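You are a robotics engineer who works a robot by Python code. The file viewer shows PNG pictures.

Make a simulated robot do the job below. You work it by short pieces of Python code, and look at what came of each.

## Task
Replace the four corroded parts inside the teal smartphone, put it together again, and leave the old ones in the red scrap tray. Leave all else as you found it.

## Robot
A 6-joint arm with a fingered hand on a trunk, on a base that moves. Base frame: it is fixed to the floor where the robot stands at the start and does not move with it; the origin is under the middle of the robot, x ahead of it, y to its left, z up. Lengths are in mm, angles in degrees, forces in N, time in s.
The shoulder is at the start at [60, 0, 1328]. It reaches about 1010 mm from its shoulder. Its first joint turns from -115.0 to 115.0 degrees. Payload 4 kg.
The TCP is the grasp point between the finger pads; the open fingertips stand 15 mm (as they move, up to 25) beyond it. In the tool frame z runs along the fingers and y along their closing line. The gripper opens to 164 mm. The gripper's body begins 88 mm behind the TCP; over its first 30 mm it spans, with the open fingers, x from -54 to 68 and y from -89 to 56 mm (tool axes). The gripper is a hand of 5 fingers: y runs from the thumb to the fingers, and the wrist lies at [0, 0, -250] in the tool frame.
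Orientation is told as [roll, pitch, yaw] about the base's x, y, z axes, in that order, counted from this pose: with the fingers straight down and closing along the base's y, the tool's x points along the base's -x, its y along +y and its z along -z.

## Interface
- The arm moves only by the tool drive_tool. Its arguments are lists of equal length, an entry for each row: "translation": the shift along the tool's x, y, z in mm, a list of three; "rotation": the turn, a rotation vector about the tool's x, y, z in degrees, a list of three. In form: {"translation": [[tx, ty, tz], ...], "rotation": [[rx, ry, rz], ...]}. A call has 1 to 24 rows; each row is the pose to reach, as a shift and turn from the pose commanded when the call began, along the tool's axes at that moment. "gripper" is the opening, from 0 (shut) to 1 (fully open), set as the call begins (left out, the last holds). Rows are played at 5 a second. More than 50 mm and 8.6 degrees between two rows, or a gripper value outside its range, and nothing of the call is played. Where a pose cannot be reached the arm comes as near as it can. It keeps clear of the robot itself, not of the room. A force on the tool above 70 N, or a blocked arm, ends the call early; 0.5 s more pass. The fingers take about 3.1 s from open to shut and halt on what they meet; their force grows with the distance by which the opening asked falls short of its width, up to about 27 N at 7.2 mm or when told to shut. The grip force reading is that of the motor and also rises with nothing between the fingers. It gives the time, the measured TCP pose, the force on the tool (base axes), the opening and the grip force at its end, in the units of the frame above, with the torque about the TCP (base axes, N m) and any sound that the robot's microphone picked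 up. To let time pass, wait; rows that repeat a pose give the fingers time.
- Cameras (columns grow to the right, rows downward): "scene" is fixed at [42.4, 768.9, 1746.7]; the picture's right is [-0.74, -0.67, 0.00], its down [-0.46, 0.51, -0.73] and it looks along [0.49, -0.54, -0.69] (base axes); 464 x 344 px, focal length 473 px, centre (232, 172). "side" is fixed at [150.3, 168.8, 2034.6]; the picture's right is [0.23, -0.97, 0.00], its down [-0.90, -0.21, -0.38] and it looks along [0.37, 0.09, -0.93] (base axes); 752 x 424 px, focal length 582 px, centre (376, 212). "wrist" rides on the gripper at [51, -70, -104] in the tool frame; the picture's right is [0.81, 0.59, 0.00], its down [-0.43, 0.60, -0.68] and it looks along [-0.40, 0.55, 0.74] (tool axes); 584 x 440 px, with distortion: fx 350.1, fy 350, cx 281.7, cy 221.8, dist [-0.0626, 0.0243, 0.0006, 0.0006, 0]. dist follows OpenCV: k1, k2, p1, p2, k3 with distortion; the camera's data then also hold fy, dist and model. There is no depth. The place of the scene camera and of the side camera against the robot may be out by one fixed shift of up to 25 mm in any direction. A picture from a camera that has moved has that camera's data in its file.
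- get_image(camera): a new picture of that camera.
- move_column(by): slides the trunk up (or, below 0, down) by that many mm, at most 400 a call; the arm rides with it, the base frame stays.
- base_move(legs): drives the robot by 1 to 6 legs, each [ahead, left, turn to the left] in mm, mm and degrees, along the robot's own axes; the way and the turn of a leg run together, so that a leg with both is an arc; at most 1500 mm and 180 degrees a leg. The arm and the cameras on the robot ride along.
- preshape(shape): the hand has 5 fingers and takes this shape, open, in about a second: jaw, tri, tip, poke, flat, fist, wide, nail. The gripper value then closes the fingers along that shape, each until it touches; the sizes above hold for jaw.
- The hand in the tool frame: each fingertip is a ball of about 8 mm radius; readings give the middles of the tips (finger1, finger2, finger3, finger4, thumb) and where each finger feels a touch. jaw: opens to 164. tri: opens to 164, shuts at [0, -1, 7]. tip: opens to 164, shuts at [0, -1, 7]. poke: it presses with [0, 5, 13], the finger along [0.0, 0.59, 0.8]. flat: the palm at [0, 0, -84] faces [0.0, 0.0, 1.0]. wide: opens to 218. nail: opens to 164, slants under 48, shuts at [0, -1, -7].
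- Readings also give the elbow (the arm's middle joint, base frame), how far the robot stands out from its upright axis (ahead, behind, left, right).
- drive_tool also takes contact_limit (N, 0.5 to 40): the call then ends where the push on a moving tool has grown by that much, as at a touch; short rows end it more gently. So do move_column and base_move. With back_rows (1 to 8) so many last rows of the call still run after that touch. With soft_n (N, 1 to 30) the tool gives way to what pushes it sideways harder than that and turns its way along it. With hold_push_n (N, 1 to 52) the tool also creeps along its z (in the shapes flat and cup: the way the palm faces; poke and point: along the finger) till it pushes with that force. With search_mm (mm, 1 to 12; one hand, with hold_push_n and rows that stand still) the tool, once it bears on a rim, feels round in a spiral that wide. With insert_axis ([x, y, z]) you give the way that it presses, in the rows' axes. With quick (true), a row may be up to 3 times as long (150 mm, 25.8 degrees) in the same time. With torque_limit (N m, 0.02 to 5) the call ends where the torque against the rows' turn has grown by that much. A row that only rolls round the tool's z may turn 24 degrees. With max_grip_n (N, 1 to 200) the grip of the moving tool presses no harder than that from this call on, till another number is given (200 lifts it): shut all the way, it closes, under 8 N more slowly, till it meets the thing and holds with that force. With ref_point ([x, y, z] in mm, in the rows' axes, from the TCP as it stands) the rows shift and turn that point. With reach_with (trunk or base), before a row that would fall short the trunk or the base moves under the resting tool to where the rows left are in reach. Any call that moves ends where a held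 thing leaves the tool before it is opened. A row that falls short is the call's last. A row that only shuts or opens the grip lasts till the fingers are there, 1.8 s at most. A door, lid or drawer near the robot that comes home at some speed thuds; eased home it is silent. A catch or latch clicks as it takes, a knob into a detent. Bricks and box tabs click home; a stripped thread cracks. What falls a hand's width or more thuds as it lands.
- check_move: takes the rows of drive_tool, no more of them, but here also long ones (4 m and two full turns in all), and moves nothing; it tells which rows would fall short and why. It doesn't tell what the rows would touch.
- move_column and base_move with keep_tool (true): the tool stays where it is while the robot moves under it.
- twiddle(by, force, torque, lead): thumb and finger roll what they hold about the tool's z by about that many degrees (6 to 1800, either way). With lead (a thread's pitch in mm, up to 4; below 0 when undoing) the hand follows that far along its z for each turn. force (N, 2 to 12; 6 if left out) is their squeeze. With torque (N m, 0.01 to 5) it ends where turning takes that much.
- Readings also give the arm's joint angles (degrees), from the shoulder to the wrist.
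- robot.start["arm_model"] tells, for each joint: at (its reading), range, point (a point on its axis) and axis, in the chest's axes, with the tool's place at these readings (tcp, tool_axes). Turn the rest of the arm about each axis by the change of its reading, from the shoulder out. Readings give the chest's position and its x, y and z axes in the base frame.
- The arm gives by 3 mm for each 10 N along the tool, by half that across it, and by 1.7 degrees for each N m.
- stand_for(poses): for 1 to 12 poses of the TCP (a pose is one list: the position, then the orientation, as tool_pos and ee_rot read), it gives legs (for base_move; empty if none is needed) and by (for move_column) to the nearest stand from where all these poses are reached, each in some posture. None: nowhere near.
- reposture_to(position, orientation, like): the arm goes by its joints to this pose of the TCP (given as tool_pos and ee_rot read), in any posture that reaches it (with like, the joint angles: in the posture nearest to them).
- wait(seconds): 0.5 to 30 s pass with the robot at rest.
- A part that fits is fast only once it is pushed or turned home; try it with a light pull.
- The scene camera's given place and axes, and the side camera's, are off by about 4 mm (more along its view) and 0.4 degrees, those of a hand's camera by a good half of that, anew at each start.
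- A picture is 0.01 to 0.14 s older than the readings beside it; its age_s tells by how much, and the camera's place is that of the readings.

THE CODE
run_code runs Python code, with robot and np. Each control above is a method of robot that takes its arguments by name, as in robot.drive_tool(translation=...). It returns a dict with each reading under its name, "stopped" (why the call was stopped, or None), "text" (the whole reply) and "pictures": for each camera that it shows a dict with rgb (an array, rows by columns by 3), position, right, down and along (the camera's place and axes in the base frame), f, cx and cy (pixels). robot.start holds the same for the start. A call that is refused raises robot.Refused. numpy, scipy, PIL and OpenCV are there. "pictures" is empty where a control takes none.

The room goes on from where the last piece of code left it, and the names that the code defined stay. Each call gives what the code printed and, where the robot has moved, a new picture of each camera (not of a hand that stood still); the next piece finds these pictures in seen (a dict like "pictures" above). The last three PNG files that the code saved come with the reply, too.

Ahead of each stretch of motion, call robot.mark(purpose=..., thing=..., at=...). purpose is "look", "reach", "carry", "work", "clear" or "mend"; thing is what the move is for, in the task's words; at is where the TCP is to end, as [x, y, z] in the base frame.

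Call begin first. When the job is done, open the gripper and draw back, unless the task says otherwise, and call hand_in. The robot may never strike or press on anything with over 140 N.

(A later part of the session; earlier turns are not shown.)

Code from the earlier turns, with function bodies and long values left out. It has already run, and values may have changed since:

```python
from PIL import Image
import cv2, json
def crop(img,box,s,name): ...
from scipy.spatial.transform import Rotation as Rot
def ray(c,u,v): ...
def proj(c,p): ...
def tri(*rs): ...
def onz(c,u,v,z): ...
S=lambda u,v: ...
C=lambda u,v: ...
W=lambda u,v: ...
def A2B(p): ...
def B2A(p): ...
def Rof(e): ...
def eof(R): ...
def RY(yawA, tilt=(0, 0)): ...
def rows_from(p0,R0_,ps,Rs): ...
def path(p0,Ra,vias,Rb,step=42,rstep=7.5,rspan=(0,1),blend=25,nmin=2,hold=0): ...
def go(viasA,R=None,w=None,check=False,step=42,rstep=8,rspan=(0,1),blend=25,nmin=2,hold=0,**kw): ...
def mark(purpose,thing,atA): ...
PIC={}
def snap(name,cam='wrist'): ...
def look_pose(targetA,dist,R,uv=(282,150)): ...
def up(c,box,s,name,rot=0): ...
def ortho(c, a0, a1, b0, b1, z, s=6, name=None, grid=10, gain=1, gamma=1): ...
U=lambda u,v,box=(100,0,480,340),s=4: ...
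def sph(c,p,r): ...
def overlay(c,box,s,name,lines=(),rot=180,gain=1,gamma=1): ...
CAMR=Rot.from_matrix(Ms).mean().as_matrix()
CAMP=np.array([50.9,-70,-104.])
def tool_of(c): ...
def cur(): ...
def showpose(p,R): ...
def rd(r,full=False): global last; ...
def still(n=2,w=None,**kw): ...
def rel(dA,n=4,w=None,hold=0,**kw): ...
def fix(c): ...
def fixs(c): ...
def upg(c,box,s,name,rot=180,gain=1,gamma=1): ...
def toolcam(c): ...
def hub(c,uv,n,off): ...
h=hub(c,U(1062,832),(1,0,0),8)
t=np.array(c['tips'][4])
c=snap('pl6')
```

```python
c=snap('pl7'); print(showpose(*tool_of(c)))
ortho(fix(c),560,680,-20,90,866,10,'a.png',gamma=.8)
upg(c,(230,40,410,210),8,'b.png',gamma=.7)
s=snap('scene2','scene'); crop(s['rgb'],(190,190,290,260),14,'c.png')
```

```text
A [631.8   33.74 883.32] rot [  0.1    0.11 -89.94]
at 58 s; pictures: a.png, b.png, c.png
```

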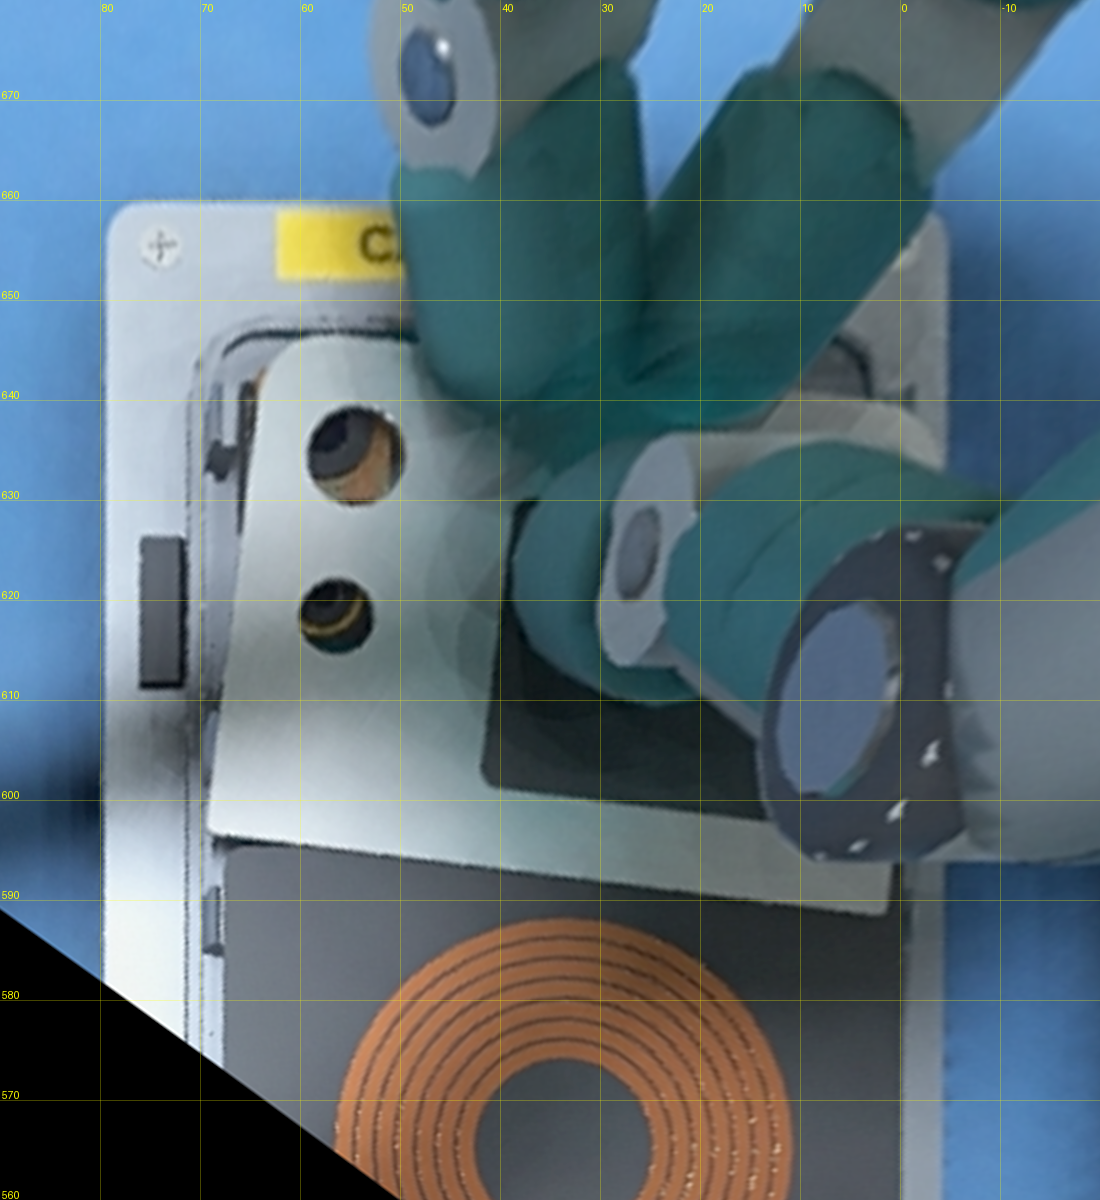

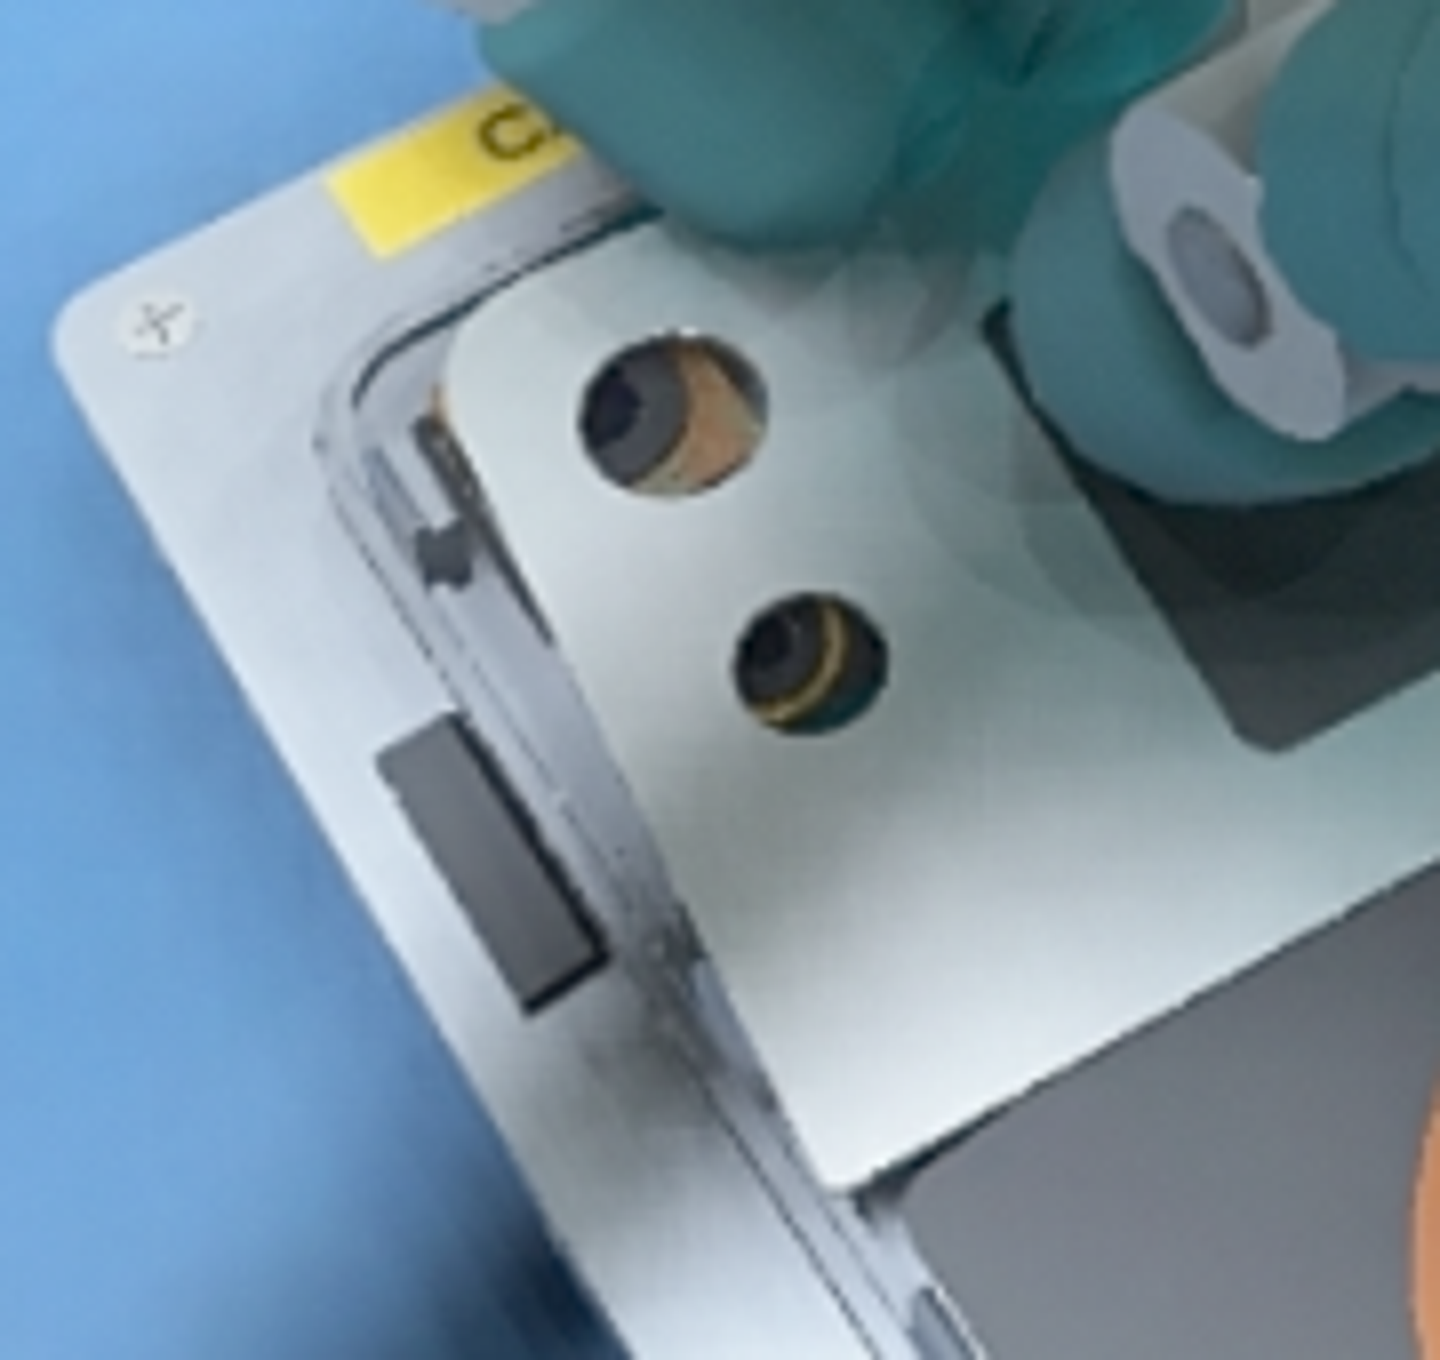

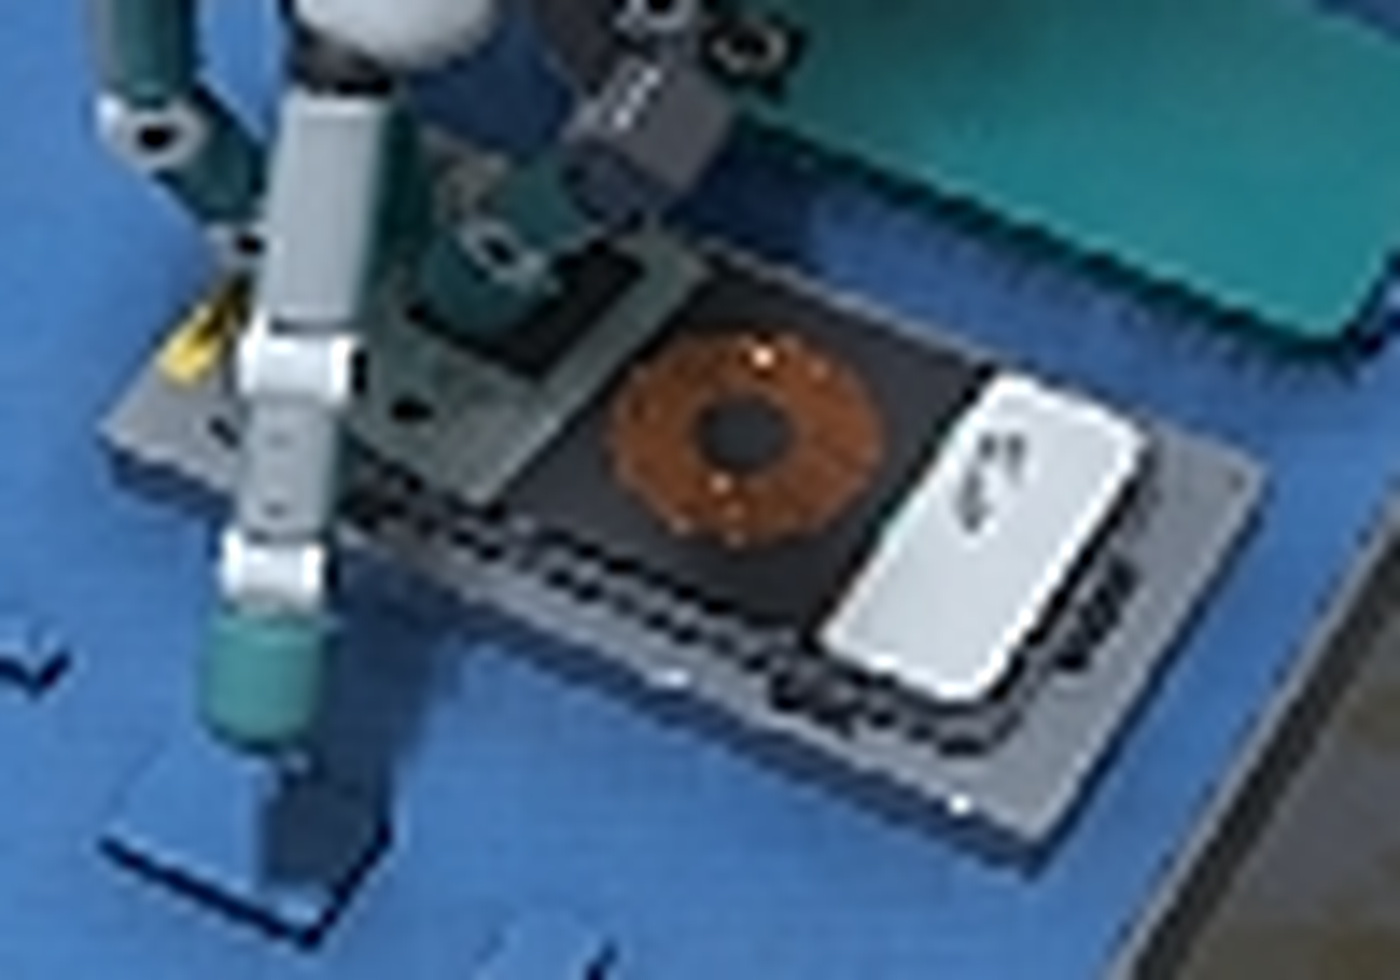

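```python
from scipy.optimize import least_squares
def gray(im):
    g=np.log(im.astype(np.float32)+12); return g-cv2.GaussianBlur(g,(0,0),12)
def patch(c,Pt,half,s=6): return gray(ortho(c,Pt[0]-half,Pt[0]+half,Pt[1]-half,Pt[1]+half,Pt[2],s))
def match(ref,c,Pt,half,search=3,s=6):
    uv=proj(c,A2B([[Pt[0]+i*half,Pt[1]+j*half,Pt[2]] for i in(-1,1) for j in(-1,1)]))
    if uv.min()<1 or uv[:,0].max()>583 or uv[:,1].max()>439: return None
    big=patch(c,Pt,half+search,s); r=cv2.matchTemplate(big,ref,cv2.TM_CCOEFF_NORMED)
    _,m,_,(x,y)=cv2.minMaxLoc(r)
    if x in(0,r.shape[1]-1) or y in(0,r.shape[0]-1): return None
    fx=x+.5*(r[y,x-1]-r[y,x+1])/(r[y,x-1]-2*r[y,x]+r[y,x+1]); fy=y+.5*(r[y-1,x]-r[y+1,x])/(r[y-1,x]-2*r[y,x]+r[y+1,x])
    Q=np.array(Pt)+[-(fy/s-search),-(fx/s-search),0]
    return m,proj(c,A2B(Q))[0]
def refpatch(c,Pt,half,search=3,s=6):
    b=patch(c,Pt,half+search,s); k=int(search*s); return b[k:-k,k:-k]
def moved(c,x):
    d=dict(c); Rr=Rot.from_rotvec(np.radians(x[3:6])).as_matrix()
    d['position']=np.array(c['position'])+x[:3]
    M=Rr@Rot.from_matrix(np.stack([c['right'],c['down'],c['along']],1)).as_matrix()
    d['right'],d['down'],d['along']=M.T; return d
ortho(fix(PIC['pl1']),475,690,-25,165,855.5,6,'a.png')
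ortho(fix(PIC['pl2']),540,745,-115,165,855.5,5,'b.png')
```

```text
at 58 s; pictures: a.png, b.png
```

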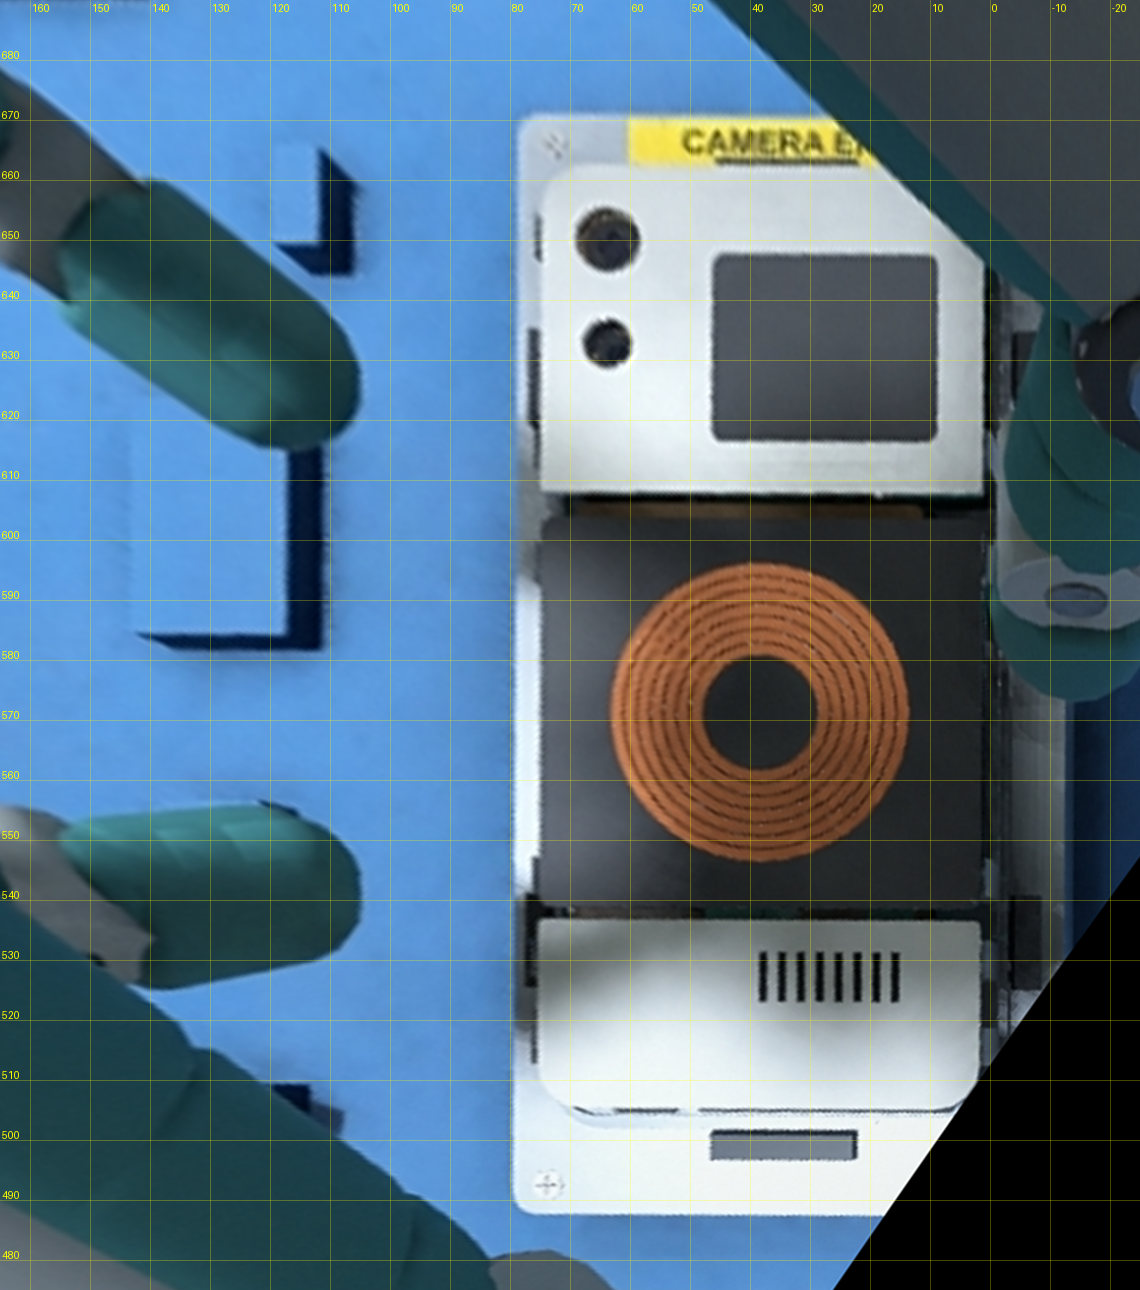

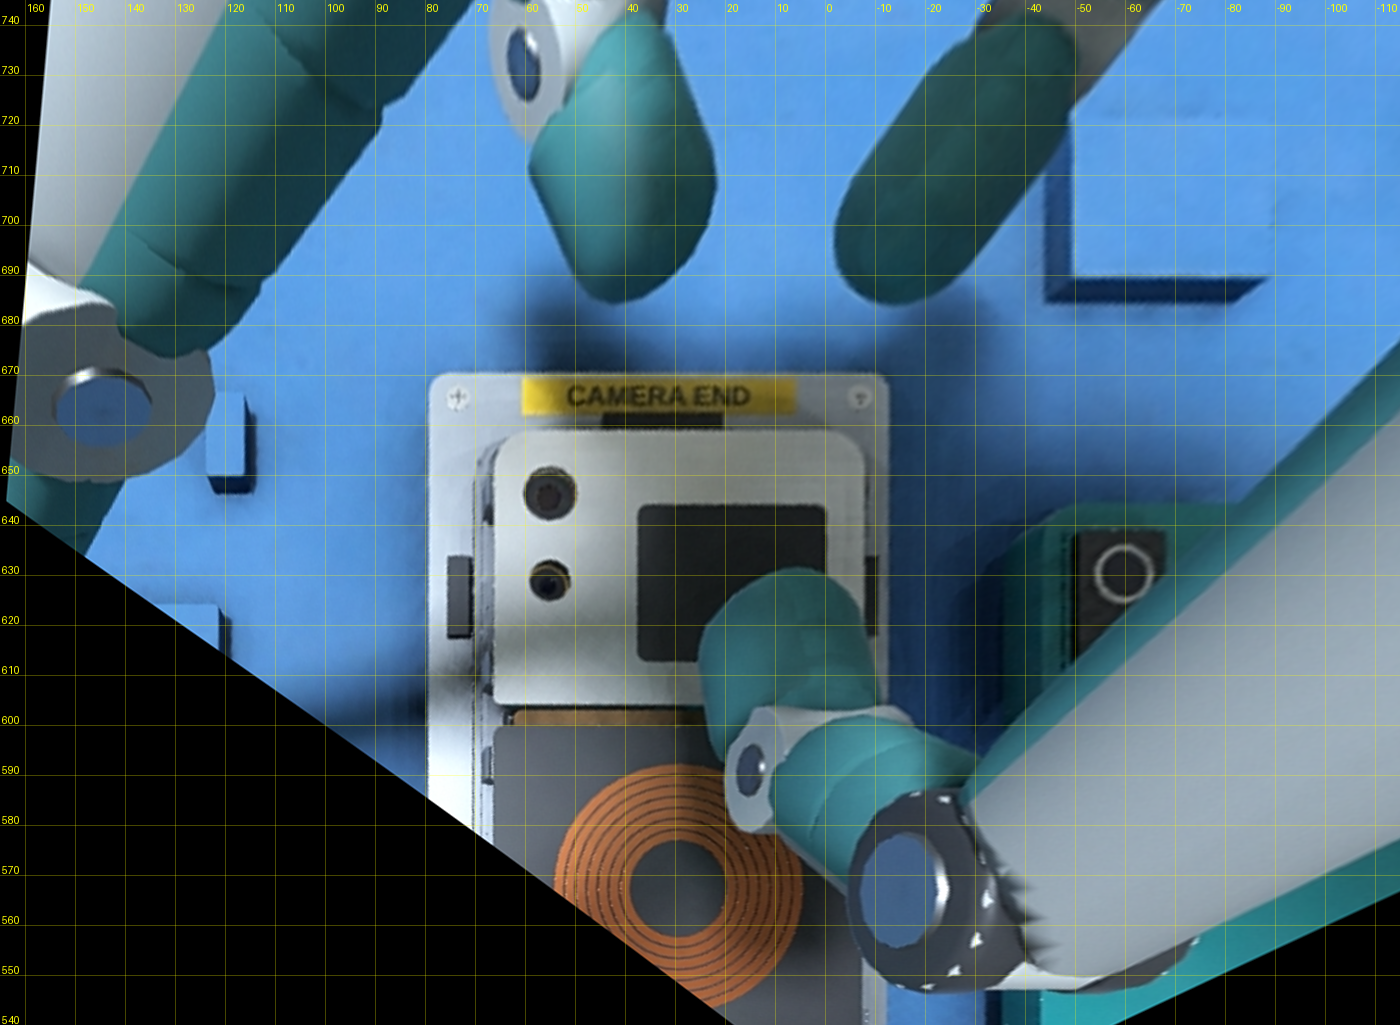

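```python
def lift(c,a,b,z0,z):   # point seen at (a,b) in the z0 ortho, put at height z
    uv=proj(c,A2B((a,b,z0)))[0]; return B2A(onz(c,*uv,z))
f1,f2=fix(PIC['pl1']),fix(PIC['pl2'])
LM={}
def addlm(name,c,Pt,half,until=None): LM[name]=dict(P=np.array(Pt,float),half=half,ref=refpatch(c,np.array(Pt,float),half),until=until,cam=c)
for n,c,a,b,z,h in [('scFL',f2,665.7,73.4,855.5,6.5),('scFR',f2,665.7,-7,855.5,6),('labL',f2,668,60,855.5,4),('txt',f2,666.8,45,855.5,3.5),('txt2',f2,666.8,20,855.5,3.5),
   ('clampL1',f2,633,74,857.5,4),('clampL2',f2,618,74,857.5,4),('coil',f2,567.3,29.5,865,11),('sq1',f2,643.5,37,865.7,4),('sq2',f2,613,37,865.7,4),('sq3',f2,643.5,0,865.7,3.5),
   ('R1',f2,690,-49,849,7),('s5a',f2,650,116.5,849,5),
   ('scNL',f1,492.7,74,855.5,7),('clampN1',f1,499,46,857.5,4),('clampN2',f1,499,23,857.5,4),('slot1',f1,527,36,865,6),('slot2',f1,527,17,865,6),('m4',f1,584.5,117.5,849,7),('s5b',f1,649.5,112,849,6),('bpc',f1,536,73,865,3.5),('scFL0',f1,665.7,73,855.5,6),('coil0',f1,571.3,38.5,865,11)]:
    addlm(n,c,lift(c,a,b,855.5,z),h)
names=['ph1','ph2','cov_pre','cov_grip','cov_grip4','cov_pull1','cov_carry','cov_down','cov_rel','pl1','pl2','pl3','pl4','pl5','pl7']
OBS=[]
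for k in names:
    c=fix(PIC[k]); got=[]
    for n,L in LM.items():
        if k=='pl7' and n.startswith('sq'): continue
        m=match(L['ref'],c,L['P'],L['half'])
        if m and m[0]>.72: OBS.append((k,n,m[1],m[0])); got.append('%s %.2f'%(n,m[0]))
    print(k,got)
```

```text
ph1 ['labL 0.74', 'scNL 0.94', 'm4 0.86', 's5b 0.78']
ph2 ['m4 0.96']
cov_pre ['m4 0.85']
cov_grip ['m4 0.86']
cov_grip4 ['m4 0.86']
cov_pull1 []
cov_carry ['scFR 0.82', 'sq2 0.93']
cov_down ['scFR 0.85', 'sq2 0.93', 'sq3 0.80']
cov_rel ['scFR 0.83', 'sq2 0.93', 'sq3 0.83']
pl1 ['scFL 0.87', 'labL 0.91', 'txt 0.83', 'sq1 0.97', 'sq2 0.98', 'sq3 0.93', 'scNL 1.00', 'clampN1 1.00', 'clampN2 1.00', 'slot1 1.00', 'slot2 1.00', 'm4 1.00', 's5b 1.00', 'bpc 1.00', 'scFL0 1.00', 'coil0 1.00']
pl2 ['scFL 1.00', 'scFR 1.00', 'labL 1.00', 'txt 1.00', 'txt2 1.00', 'clampL1 1.00', 'clampL2 1.00', 'sq1 1.00', 'sq2 1.00', 'sq3 1.00', 'R1 1.00', 's5a 1.00', 'scFL0 0.80']
pl3 ['scFL 0.97', 'labL 0.91', 'txt2 0.96', 'clampL1 0.95', 'clampL2 0.97', 'sq1 0.99', 'sq2 0.96', 'sq3 0.99', 'R1 0.95', 's5a 0.97', 'scFL0 0.83']
pl4 ['scFL 0.97', 'txt2 0.90', 'clampL1 0.98', 'clampL2 0.96', 'sq1 0.99', 'sq2 0.96', 'sq3 0.99', 'R1 0.87', 's5a 0.84', 'scFL0 0.80']
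pl5 ['scFL 0.96', 'labL 0.86', 'clampL1 0.96', 'clampL2 0.95', 'sq1 0.99', 'sq2 0.92', 'sq3 0.99', 'R1 0.90', 'scFL0 0.81']
pl7 ['scFL 0.96', 'labL 0.92', 'clampL1 0.97', 'clampL2 0.96', 'R1 0.92', 's5a 0.86', 'scFL0 0.80']
at 58 s; pictures: none, as the robot has not moved
```

```python
def camfrom(c,p,R,dc,dr):
    d=dict(c); M=R@Rot.from_rotvec(np.radians(dr)).as_matrix()@CAMR
    d['position']=p+R@(CAMP+dc); d['right'],d['down'],d['along']=M.T; return d
def meas_pose(c):
    p,R=tool_of(c); return (p+np.array(c['tool_pos']))/2,Rot.from_matrix([R,Rof(c['ee_rot'])]).mean().as_matrix()
def BA(names,OBS,verbose=True):
    ln=[n for n in LM if any(o[1]==n for o in OBS)]; MP={k:meas_pose(PIC[k]) for k in names}
    def unpack(x): return x[:3],x[3:6],x[6:6+6*len(names)].reshape(-1,6),x[6+6*len(names):].reshape(-1,3)
    def res(x):
        dc,dr,X,Lm=unpack(x); out=[(dc-DC0)/[1.5,1.,.7],dr/.25]
        cams={k:camfrom(PIC[k],MP[k][0]+X[i,:3],Rot.from_rotvec(np.radians(X[i,3:])).as_matrix()@MP[k][1],dc,dr) for i,k in enumerate(names)}
        out+= [(X/[.5,.5,.5,.07,.07,.07]).ravel(),(Lm/[3,3,1.5]).ravel()]
        for k,n,uv,m in OBS: out.append((proj(cams[k],A2B(LM[n]['P']+Lm[ln.index(n)]))[0]-uv)/.35)
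        return np.concatenate(out)
    x0=np.r_[DC0,np.zeros(3+6*len(names)+3*len(ln))]
    s=least_squares(res,x0,loss='soft_l1'); dc,dr,X,Lm=unpack(s.x)
    if verbose:
        print('dc',dc,'dr',dr,'rms px',np.sqrt(np.mean(res(s.x)[-2*len(OBS):]**2))*.35)
        for i,k in enumerate(names): print(k,B2A(MP[k][0]+X[i,:3]),B2A(X[i,:3]),X[i,3:])
        for i,n in enumerate(ln): print(n,LM[n]['P']+Lm[i],Lm[i])
    return dc,dr,{k:(MP[k][0]+X[i,:3],Rot.from_rotvec(np.radians(X[i,3:])).as_matrix()@MP[k][1]) for i,k in enumerate(names)},{n:LM[n]['P']+Lm[i] for i,n in enumerate(ln)}
DC0=np.array([1.0,-1.8,-3.3])
dc,dr,POS,LP=BA(names,OBS)
```

```text
dc [ 2.1  -2.11 -3.62] dr [-0.05 -0.03 -0.14] rms px 0.07141799719616915
ph1 [580.48  48.59 924.23] [-0.12 -0.15 -1.17] [-0.02  0.01 -0.  ]
ph2 [579.68  43.2  883.35] [0.12 0.07 0.13] [ 0. -0. -0.]
cov_pre [580.87  42.36 866.92] [ 0.42 -0.14  0.  ] [-0.   -0.   -0.01]
cov_grip [581.02  42.68 867.63] [-0.13 -0.15 -0.26] [-0.01 -0.    0.  ]
cov_grip4 [580.15  40.06 870.09] [ 0.48 -0.31 -0.19] [-0.01 -0.   -0.01]
cov_pull1 [578.62  41.11 875.35] [-0. -0.  0.] [ 0.  0. -0.]
cov_carry [566.72 -70.75 871.14] [-0.18  0.09  0.05] [ 0.   -0.    0.01]
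cov_down [566.04 -68.64 862.48] [-0.18  0.23  0.42] [ 0.01 -0.01  0.01]
cov_rel [566.03 -68.68 862.3 ] [-0.18  0.22  0.35] [ 0.01 -0.    0.01]
pl1 [567.17  38.13 899.47] [ 0.   -0.36  0.69] [ 0.01 -0.    0.02]
pl2 [631.75  34.7  895.15] [-0.45 -0.42 -0.19] [-0.    0.01 -0.01]
pl3 [633.93  32.69 886.15] [ 0.36  0.52 -0.02] [-0.01 -0.    0.02]
pl4 [633.63  32.89 879.58] [-0.53  0.17 -0.73] [ 0.01  0.   -0.02]
pl5 [632.91  32.86 879.  ] [ 0.27 -0.15  0.12] [-0.   -0.01 -0.01]
pl7 [633.08  33.56 883.93] [ 1.35 -0.11  0.42] [ 0.01 -0.   -0.01]
scFL [665.67  74.02 855.49] [-0.02  0.63 -0.01]
scFR [665.97  -6.75 854.96] [ 0.28  0.27 -0.54]
labL [668.17  60.67 855.24] [ 0.18  0.68 -0.26]
txt [666.89  45.54 855.31] [ 0.1   0.56 -0.19]
txt2 [666.79  20.57 855.53] [0.   0.58 0.03]
clampL1 [631.83  74.78 857.62] [-0.18  0.61  0.12]
clampL2 [617.05  74.75 857.3 ] [-0.16  0.58 -0.2 ]
sq1 [637.6   41.   865.75] [-0.12  0.54  0.05]
sq2 [609.25  40.91 865.53] [-0.09  0.45 -0.17]
sq3 [637.75   6.41 865.59] [ 0.04  0.39 -0.11]
R1 [695.94 -54.67 848.72] [ 0.22  0.36 -0.28]
s5a [653.99 118.62 848.61] [ 0.02  0.83 -0.39]
scNL [490.9   73.85 856.  ] [-1.82 -0.16  0.5 ]
clampN1 [497.56  44.95 857.54] [-1.69 -0.01  0.04]
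clampN2 [497.66  22.1  857.52] [-1.59 -0.17  0.02]
slot1 [524.88  31.7  864.98] [-1.45  0.05 -0.02]
slot2 [524.96  13.77 864.97] [-1.38 -0.09 -0.03]
m4 [585.91 124.83 849.44] [-1.53  0.85  0.44]
s5b [654.64 119.96 848.78] [-0.57  1.71 -0.22]
bpc [533.23  66.69 865.02] [-1.54  0.36  0.02]
scFL0 [665.09  74.06 855.41] [-0.58  1.06 -0.09]
coil0 [566.69  34.28 864.94] [-1.15  0.28 -0.06]
at 58 s; pictures: none, as the robot has not moved
```

```python
for n in LP: LM[n]['P']=LP[n]
for n in ['sq1','sq2','sq3','coil']: LM.pop(n,None)
def loc(c,verbose=True,thr=.75,skip=()):
    p0,Ra=meas_pose(c); x=np.zeros(6)
    mk=lambda x:(p0+x[:3],Rot.from_rotvec(np.radians(x[3:])).as_matrix()@Ra)
    for it in range(2):
        cam=camfrom(c,*mk(x),dc,dr); ob=[]
        for n,L in LM.items():
            if n in skip: continue
            m=match(L['ref'],cam,L['P'],L['half'],search=3 if it==0 else 1.5)
            if m and m[0]>thr: ob.append((n,m[1]))
        def res(x):
            cam=camfrom(c,*mk(x),dc,dr)
            return np.concatenate([x/[.6,.6,.6,.07,.07,.07]]+[(proj(cam,A2B(LM[n]['P']))[0]-uv)/.3 for n,uv in ob])
        s=least_squares(res,x,loss='soft_l1'); x=s.x
    c['p'],c['R']=mk(x); c['cam']=camfrom(c,*mk(x),dc,dr); c['ob']=ob
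    if verbose: print('LOC',showpose(*mk(x)),'corr',B2A(x[:3]),'n',len(ob),'rms px %.2f'%(np.sqrt(np.mean(res(x)[6:]**2))*.3 if ob else -1),[n for n,_ in ob])
    return c
for k in names:
    c=PIC[k]; c['p'],c['R']=POS[k]; c['cam']=camfrom(c,*POS[k],dc,dr)
def look(name,**kw): return loc(snap(name),**kw)
def cur():
    c=look('_',verbose=False); return c['p'],c['R']
a=ortho(PIC['pl5']['cam'],580,675,-15,85,865.7,9,''); b=ortho(PIC['pl7']['cam'],580,675,-15,85,865.7,9,'')
I=Image.new('RGB',(1800,855));I.paste(a,(0,0));I.paste(b,(900,0));I.save('a.png')
ortho(PIC['pl1']['cam'],485,675,-15,85,865,7,'b.png')
print(showpose(*cur()))
```

```text
A [633.08  33.56 883.93] rot [  0.1    0.11 -89.92]
at 58 s; pictures: a.png, b.png
```

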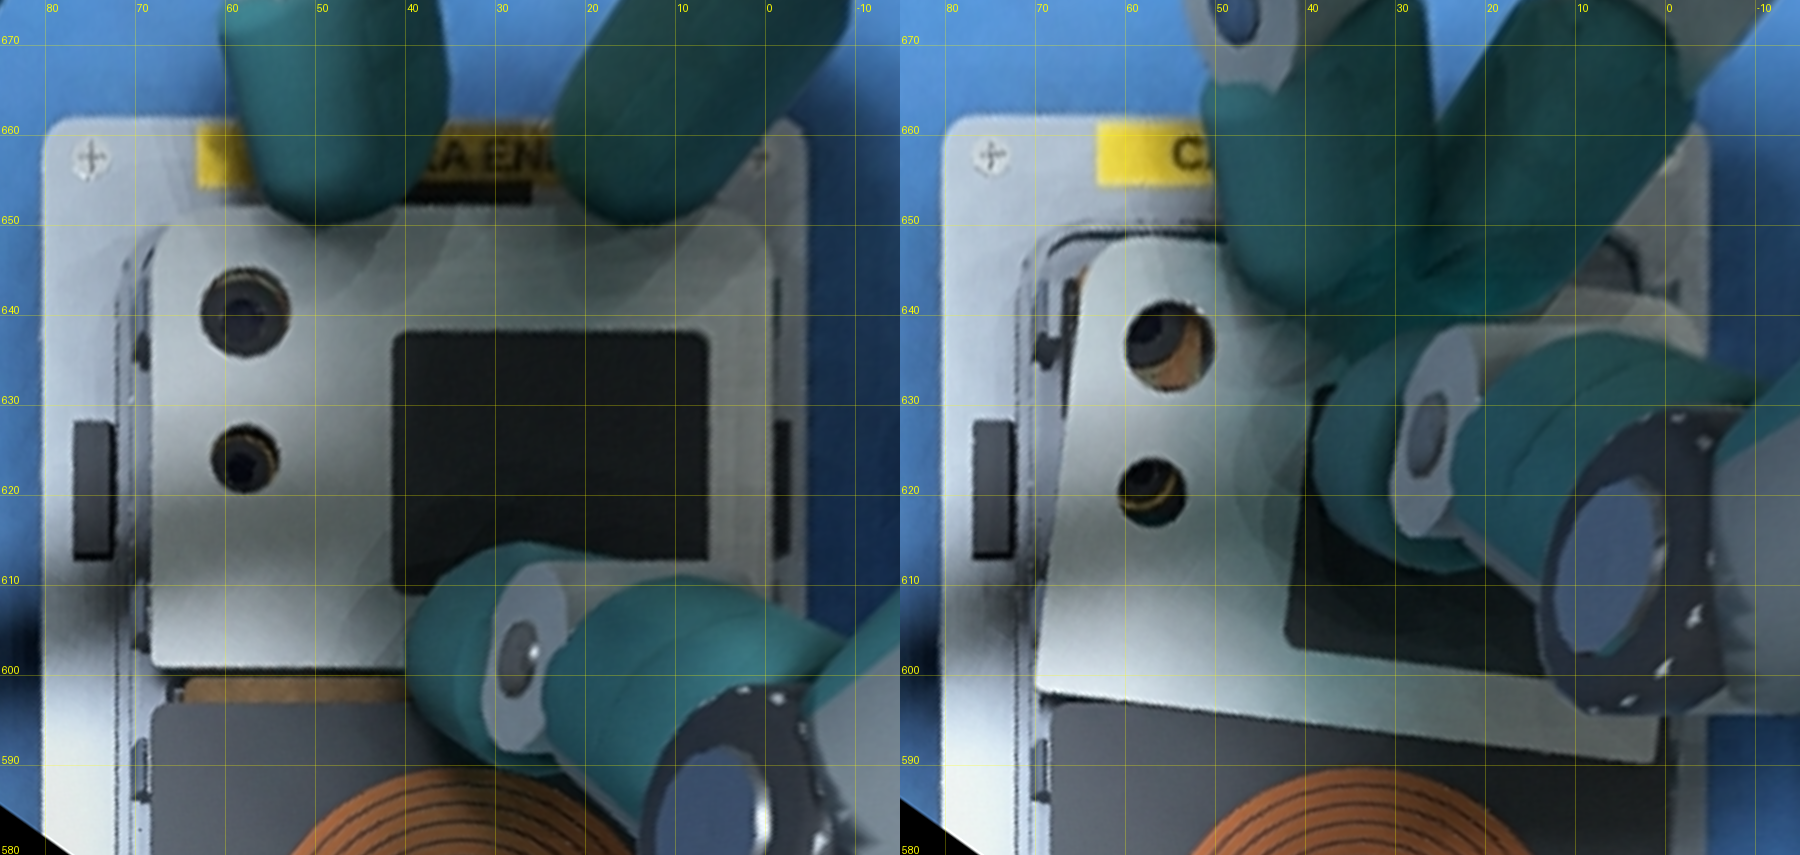

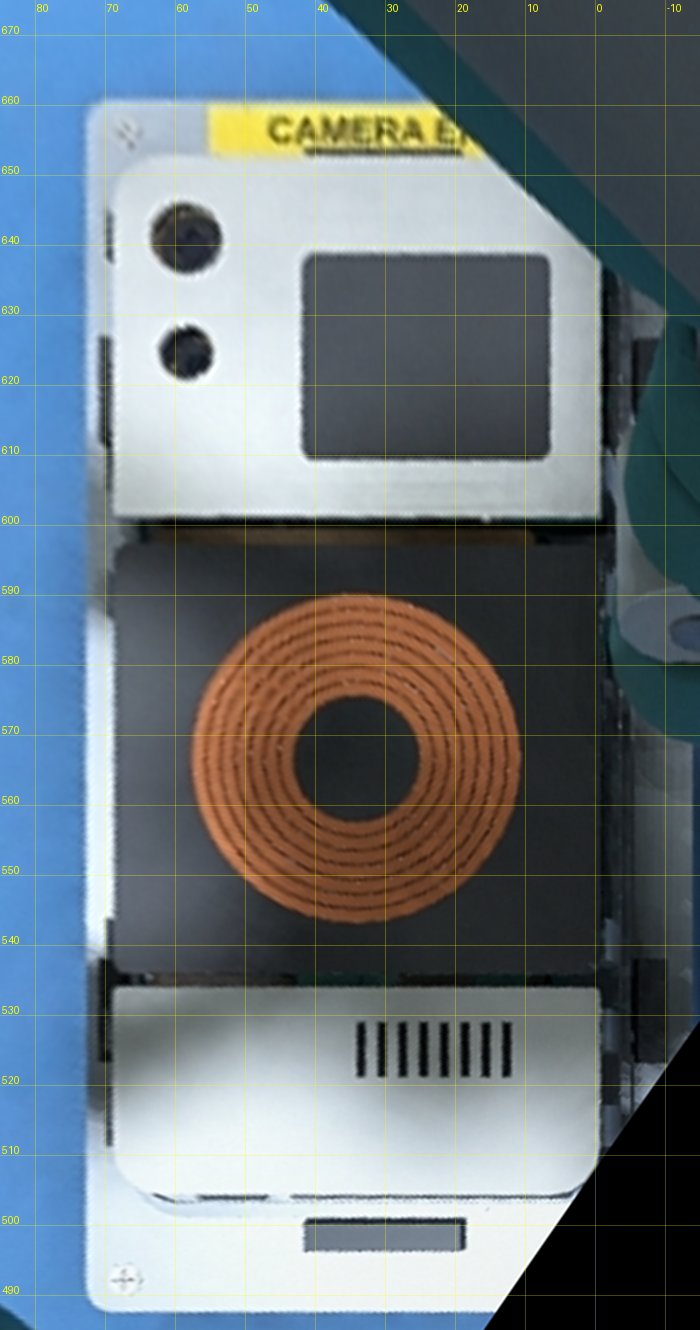

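```python
mark('mend','top plate inside the teal smartphone',(632,33.8,880.5))
p,R=cur()
go([(632.5,33.8,887),(632,33.8,884.5)],RY(-90),w=63,nmin=7,blend=3)
print(last['fingertips'])
go([(632,33.8,878.5)],RY(-90),nmin=6,contact_limit=1.5)
print(last['fingertips'])
c=look('pl8')
ortho(c['cam'],580,675,-15,85,865.7,10,'a.png')
```

```text
t 60.3 A [631.89  33.03 883.89] rot [  0.09   0.1  -89.92] read [632.69  33.14 884.1 ] F [1.09 0.26 0.3 ] M [ 0.03  0.03 -0.01] w 62.5 g 0.0 []
[[113.4, -36.8, -11.1], [22.6, 31.6, 6.1], [-23.0, 31.6, 6.6], [-112.3, -35.9, -11.1], [-0.2, -39.3, 7.0]]
t 61.8 A [632.45  33.68 880.79] rot [  0.04   0.07 -89.91] read [631.74  33.47 880.7 ] F [ 0.17 -0.14  0.1 ] M [0. 0. 0.] w 62.8 g 0.1 ["stopped in row 5: the force on the tool changed by as much as was asked; the commanded pose now lies on the row's line, as far along as the tool got"]
[[113.4, -36.8, -11.1], [22.6, 31.6, 6.1], [-23.0, 31.6, 6.6], [-112.3, -35.9, -11.1], [-0.2, -39.3, 7.0]]
LOC A [632.45  33.68 880.79] rot [  0.04   0.07 -89.91] corr [ 0.76  0.11 -0.25] n 7 rms px 0.04 ['scFL', 'txt', 'txt2', 'clampL1', 'clampL2', 'R1', 'scFL0']
at 62 s; pictures: scene, wrist, side, a.png
```

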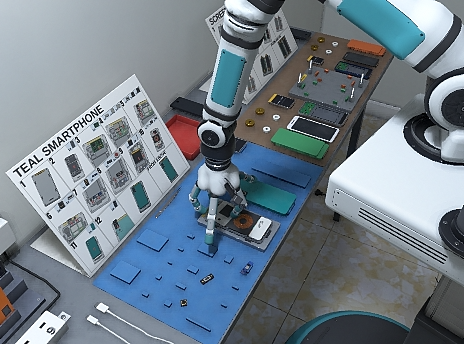

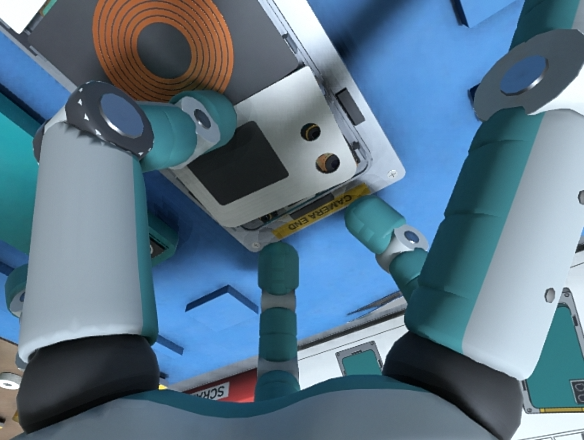

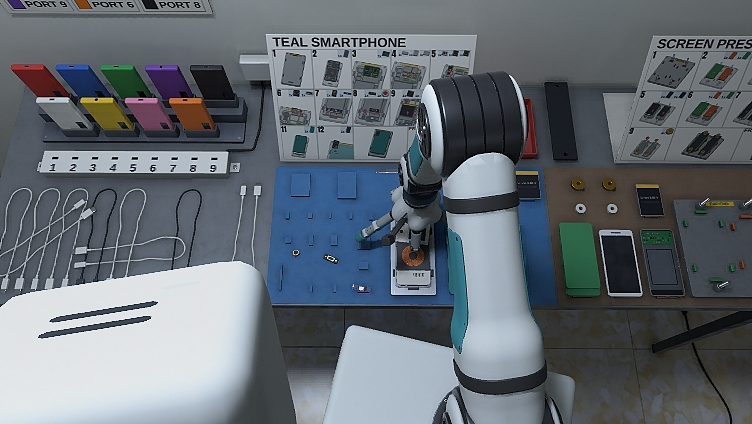

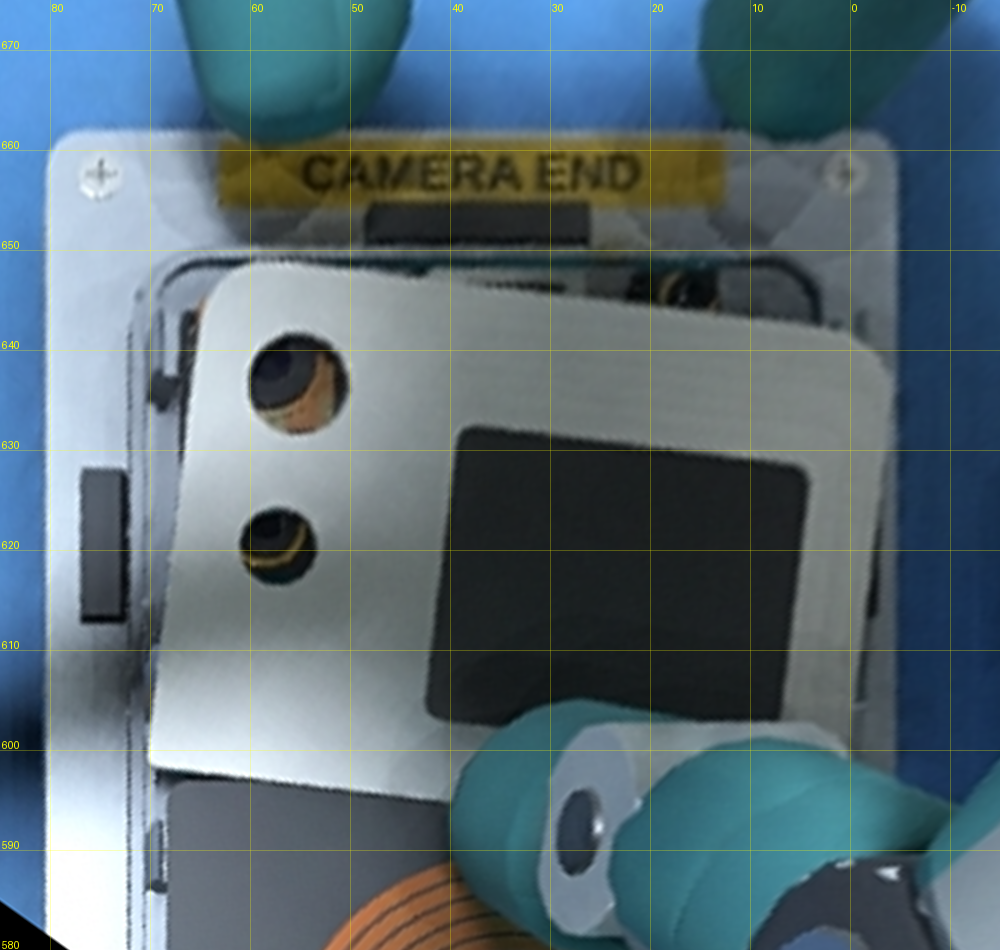

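```python
rel((0,0,-0.7),1,hold=8,w=0,max_grip_n=3.5)
print(last['fingertips'])
c=look('pl9')
ortho(c['cam'],580,675,-15,85,865.7,10,'a.png')
```

```text
t 64.6 A [633.64  34.07 880.99] rot [  0.15   0.19 -89.94] read [633.98  34.68 881.1 ] F [1.45 0.07 3.  ] M [ 0.09 -0.03 -0.01] w 36.3 g 3.5 ['mean force: [1.65, 0.5, 3.09]', 'touch: [-, [14.7, 17.9, 15.9], [-15.8, 16.0, 17.2], -, [-2.4, -33.8, 14.8]]']
[[102.2, -33.1, -2.2], [13.2, 20.6, 8.5], [-12.1, 18.6, 7.1], [-102.7, -32.9, -3.3], [0.1, -33.2, 6.7]]
LOC A [633.64  34.07 880.99] rot [  0.15   0.19 -89.95] corr [ 0.1  -0.07  0.05] n 6 rms px 0.09 ['scFL', 'labL', 'clampL1', 'clampL2', 'R1', 'scFL0']
at 65 s; pictures: scene, wrist, side, a.png
```

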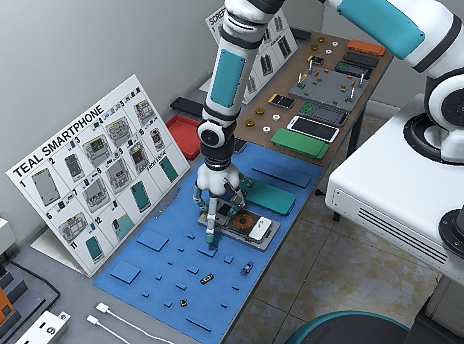

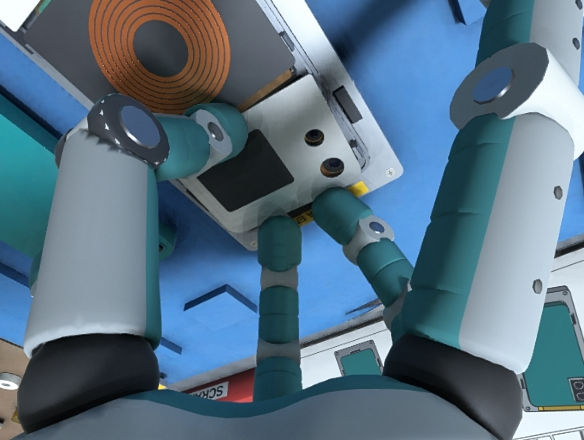

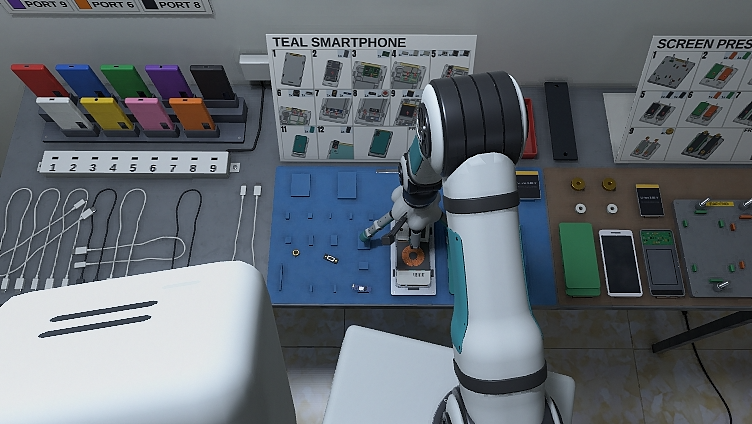

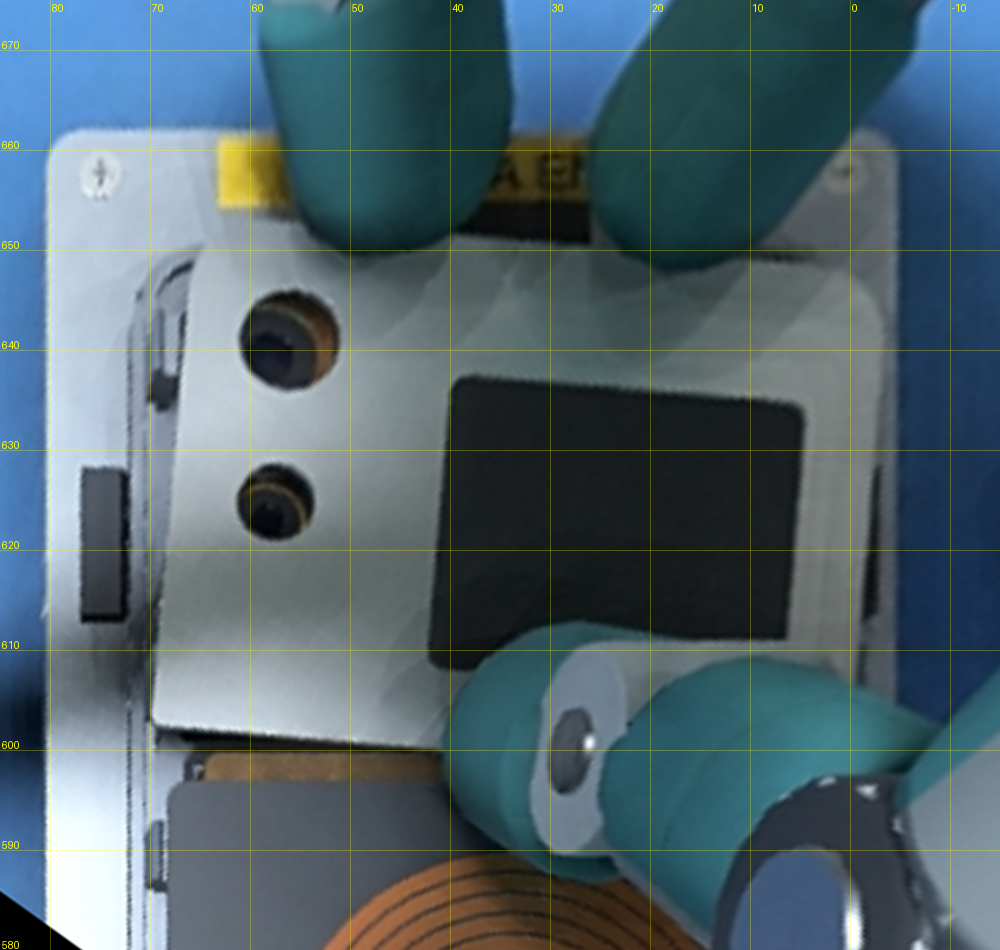

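```python
mark('carry','top plate inside the teal smartphone',(634,34,890))
rel((0.2,0,8),8)
print(last['fingertips'])
c=look('pl10')
up(c,(100,0,480,340),4,'a.png',180)
```

```text
t 66.4 A [632.19  34.1  887.47] rot [  0.12   0.12 -89.91] read [630.99  33.75 887.2 ] F [0.5  0.81 0.7 ] M [-0.03 -0.    0.03] w 36.2 g 2.8 ['touch: [-, [15.6, 17.4, 16.4], [-15.5, 15.5, 15.2], -, [-3.6, -35.4, 14.6]]']
[[98.8, -32.8, -0.3], [13.3, 19.7, 7.8], [-11.5, 17.9, 6.8], [-100.1, -33.5, -1.4], [0.4, -33.9, 7.7]]
LOC A [632.19  34.1  887.47] rot [  0.12   0.12 -89.91] corr [ 0.51 -0.23  0.25] n 6 rms px 0.04 ['scFL', 'labL', 'clampL1', 'clampL2', 'R1', 'scFL0']
at 66 s; pictures: scene, wrist, side, a.png
```

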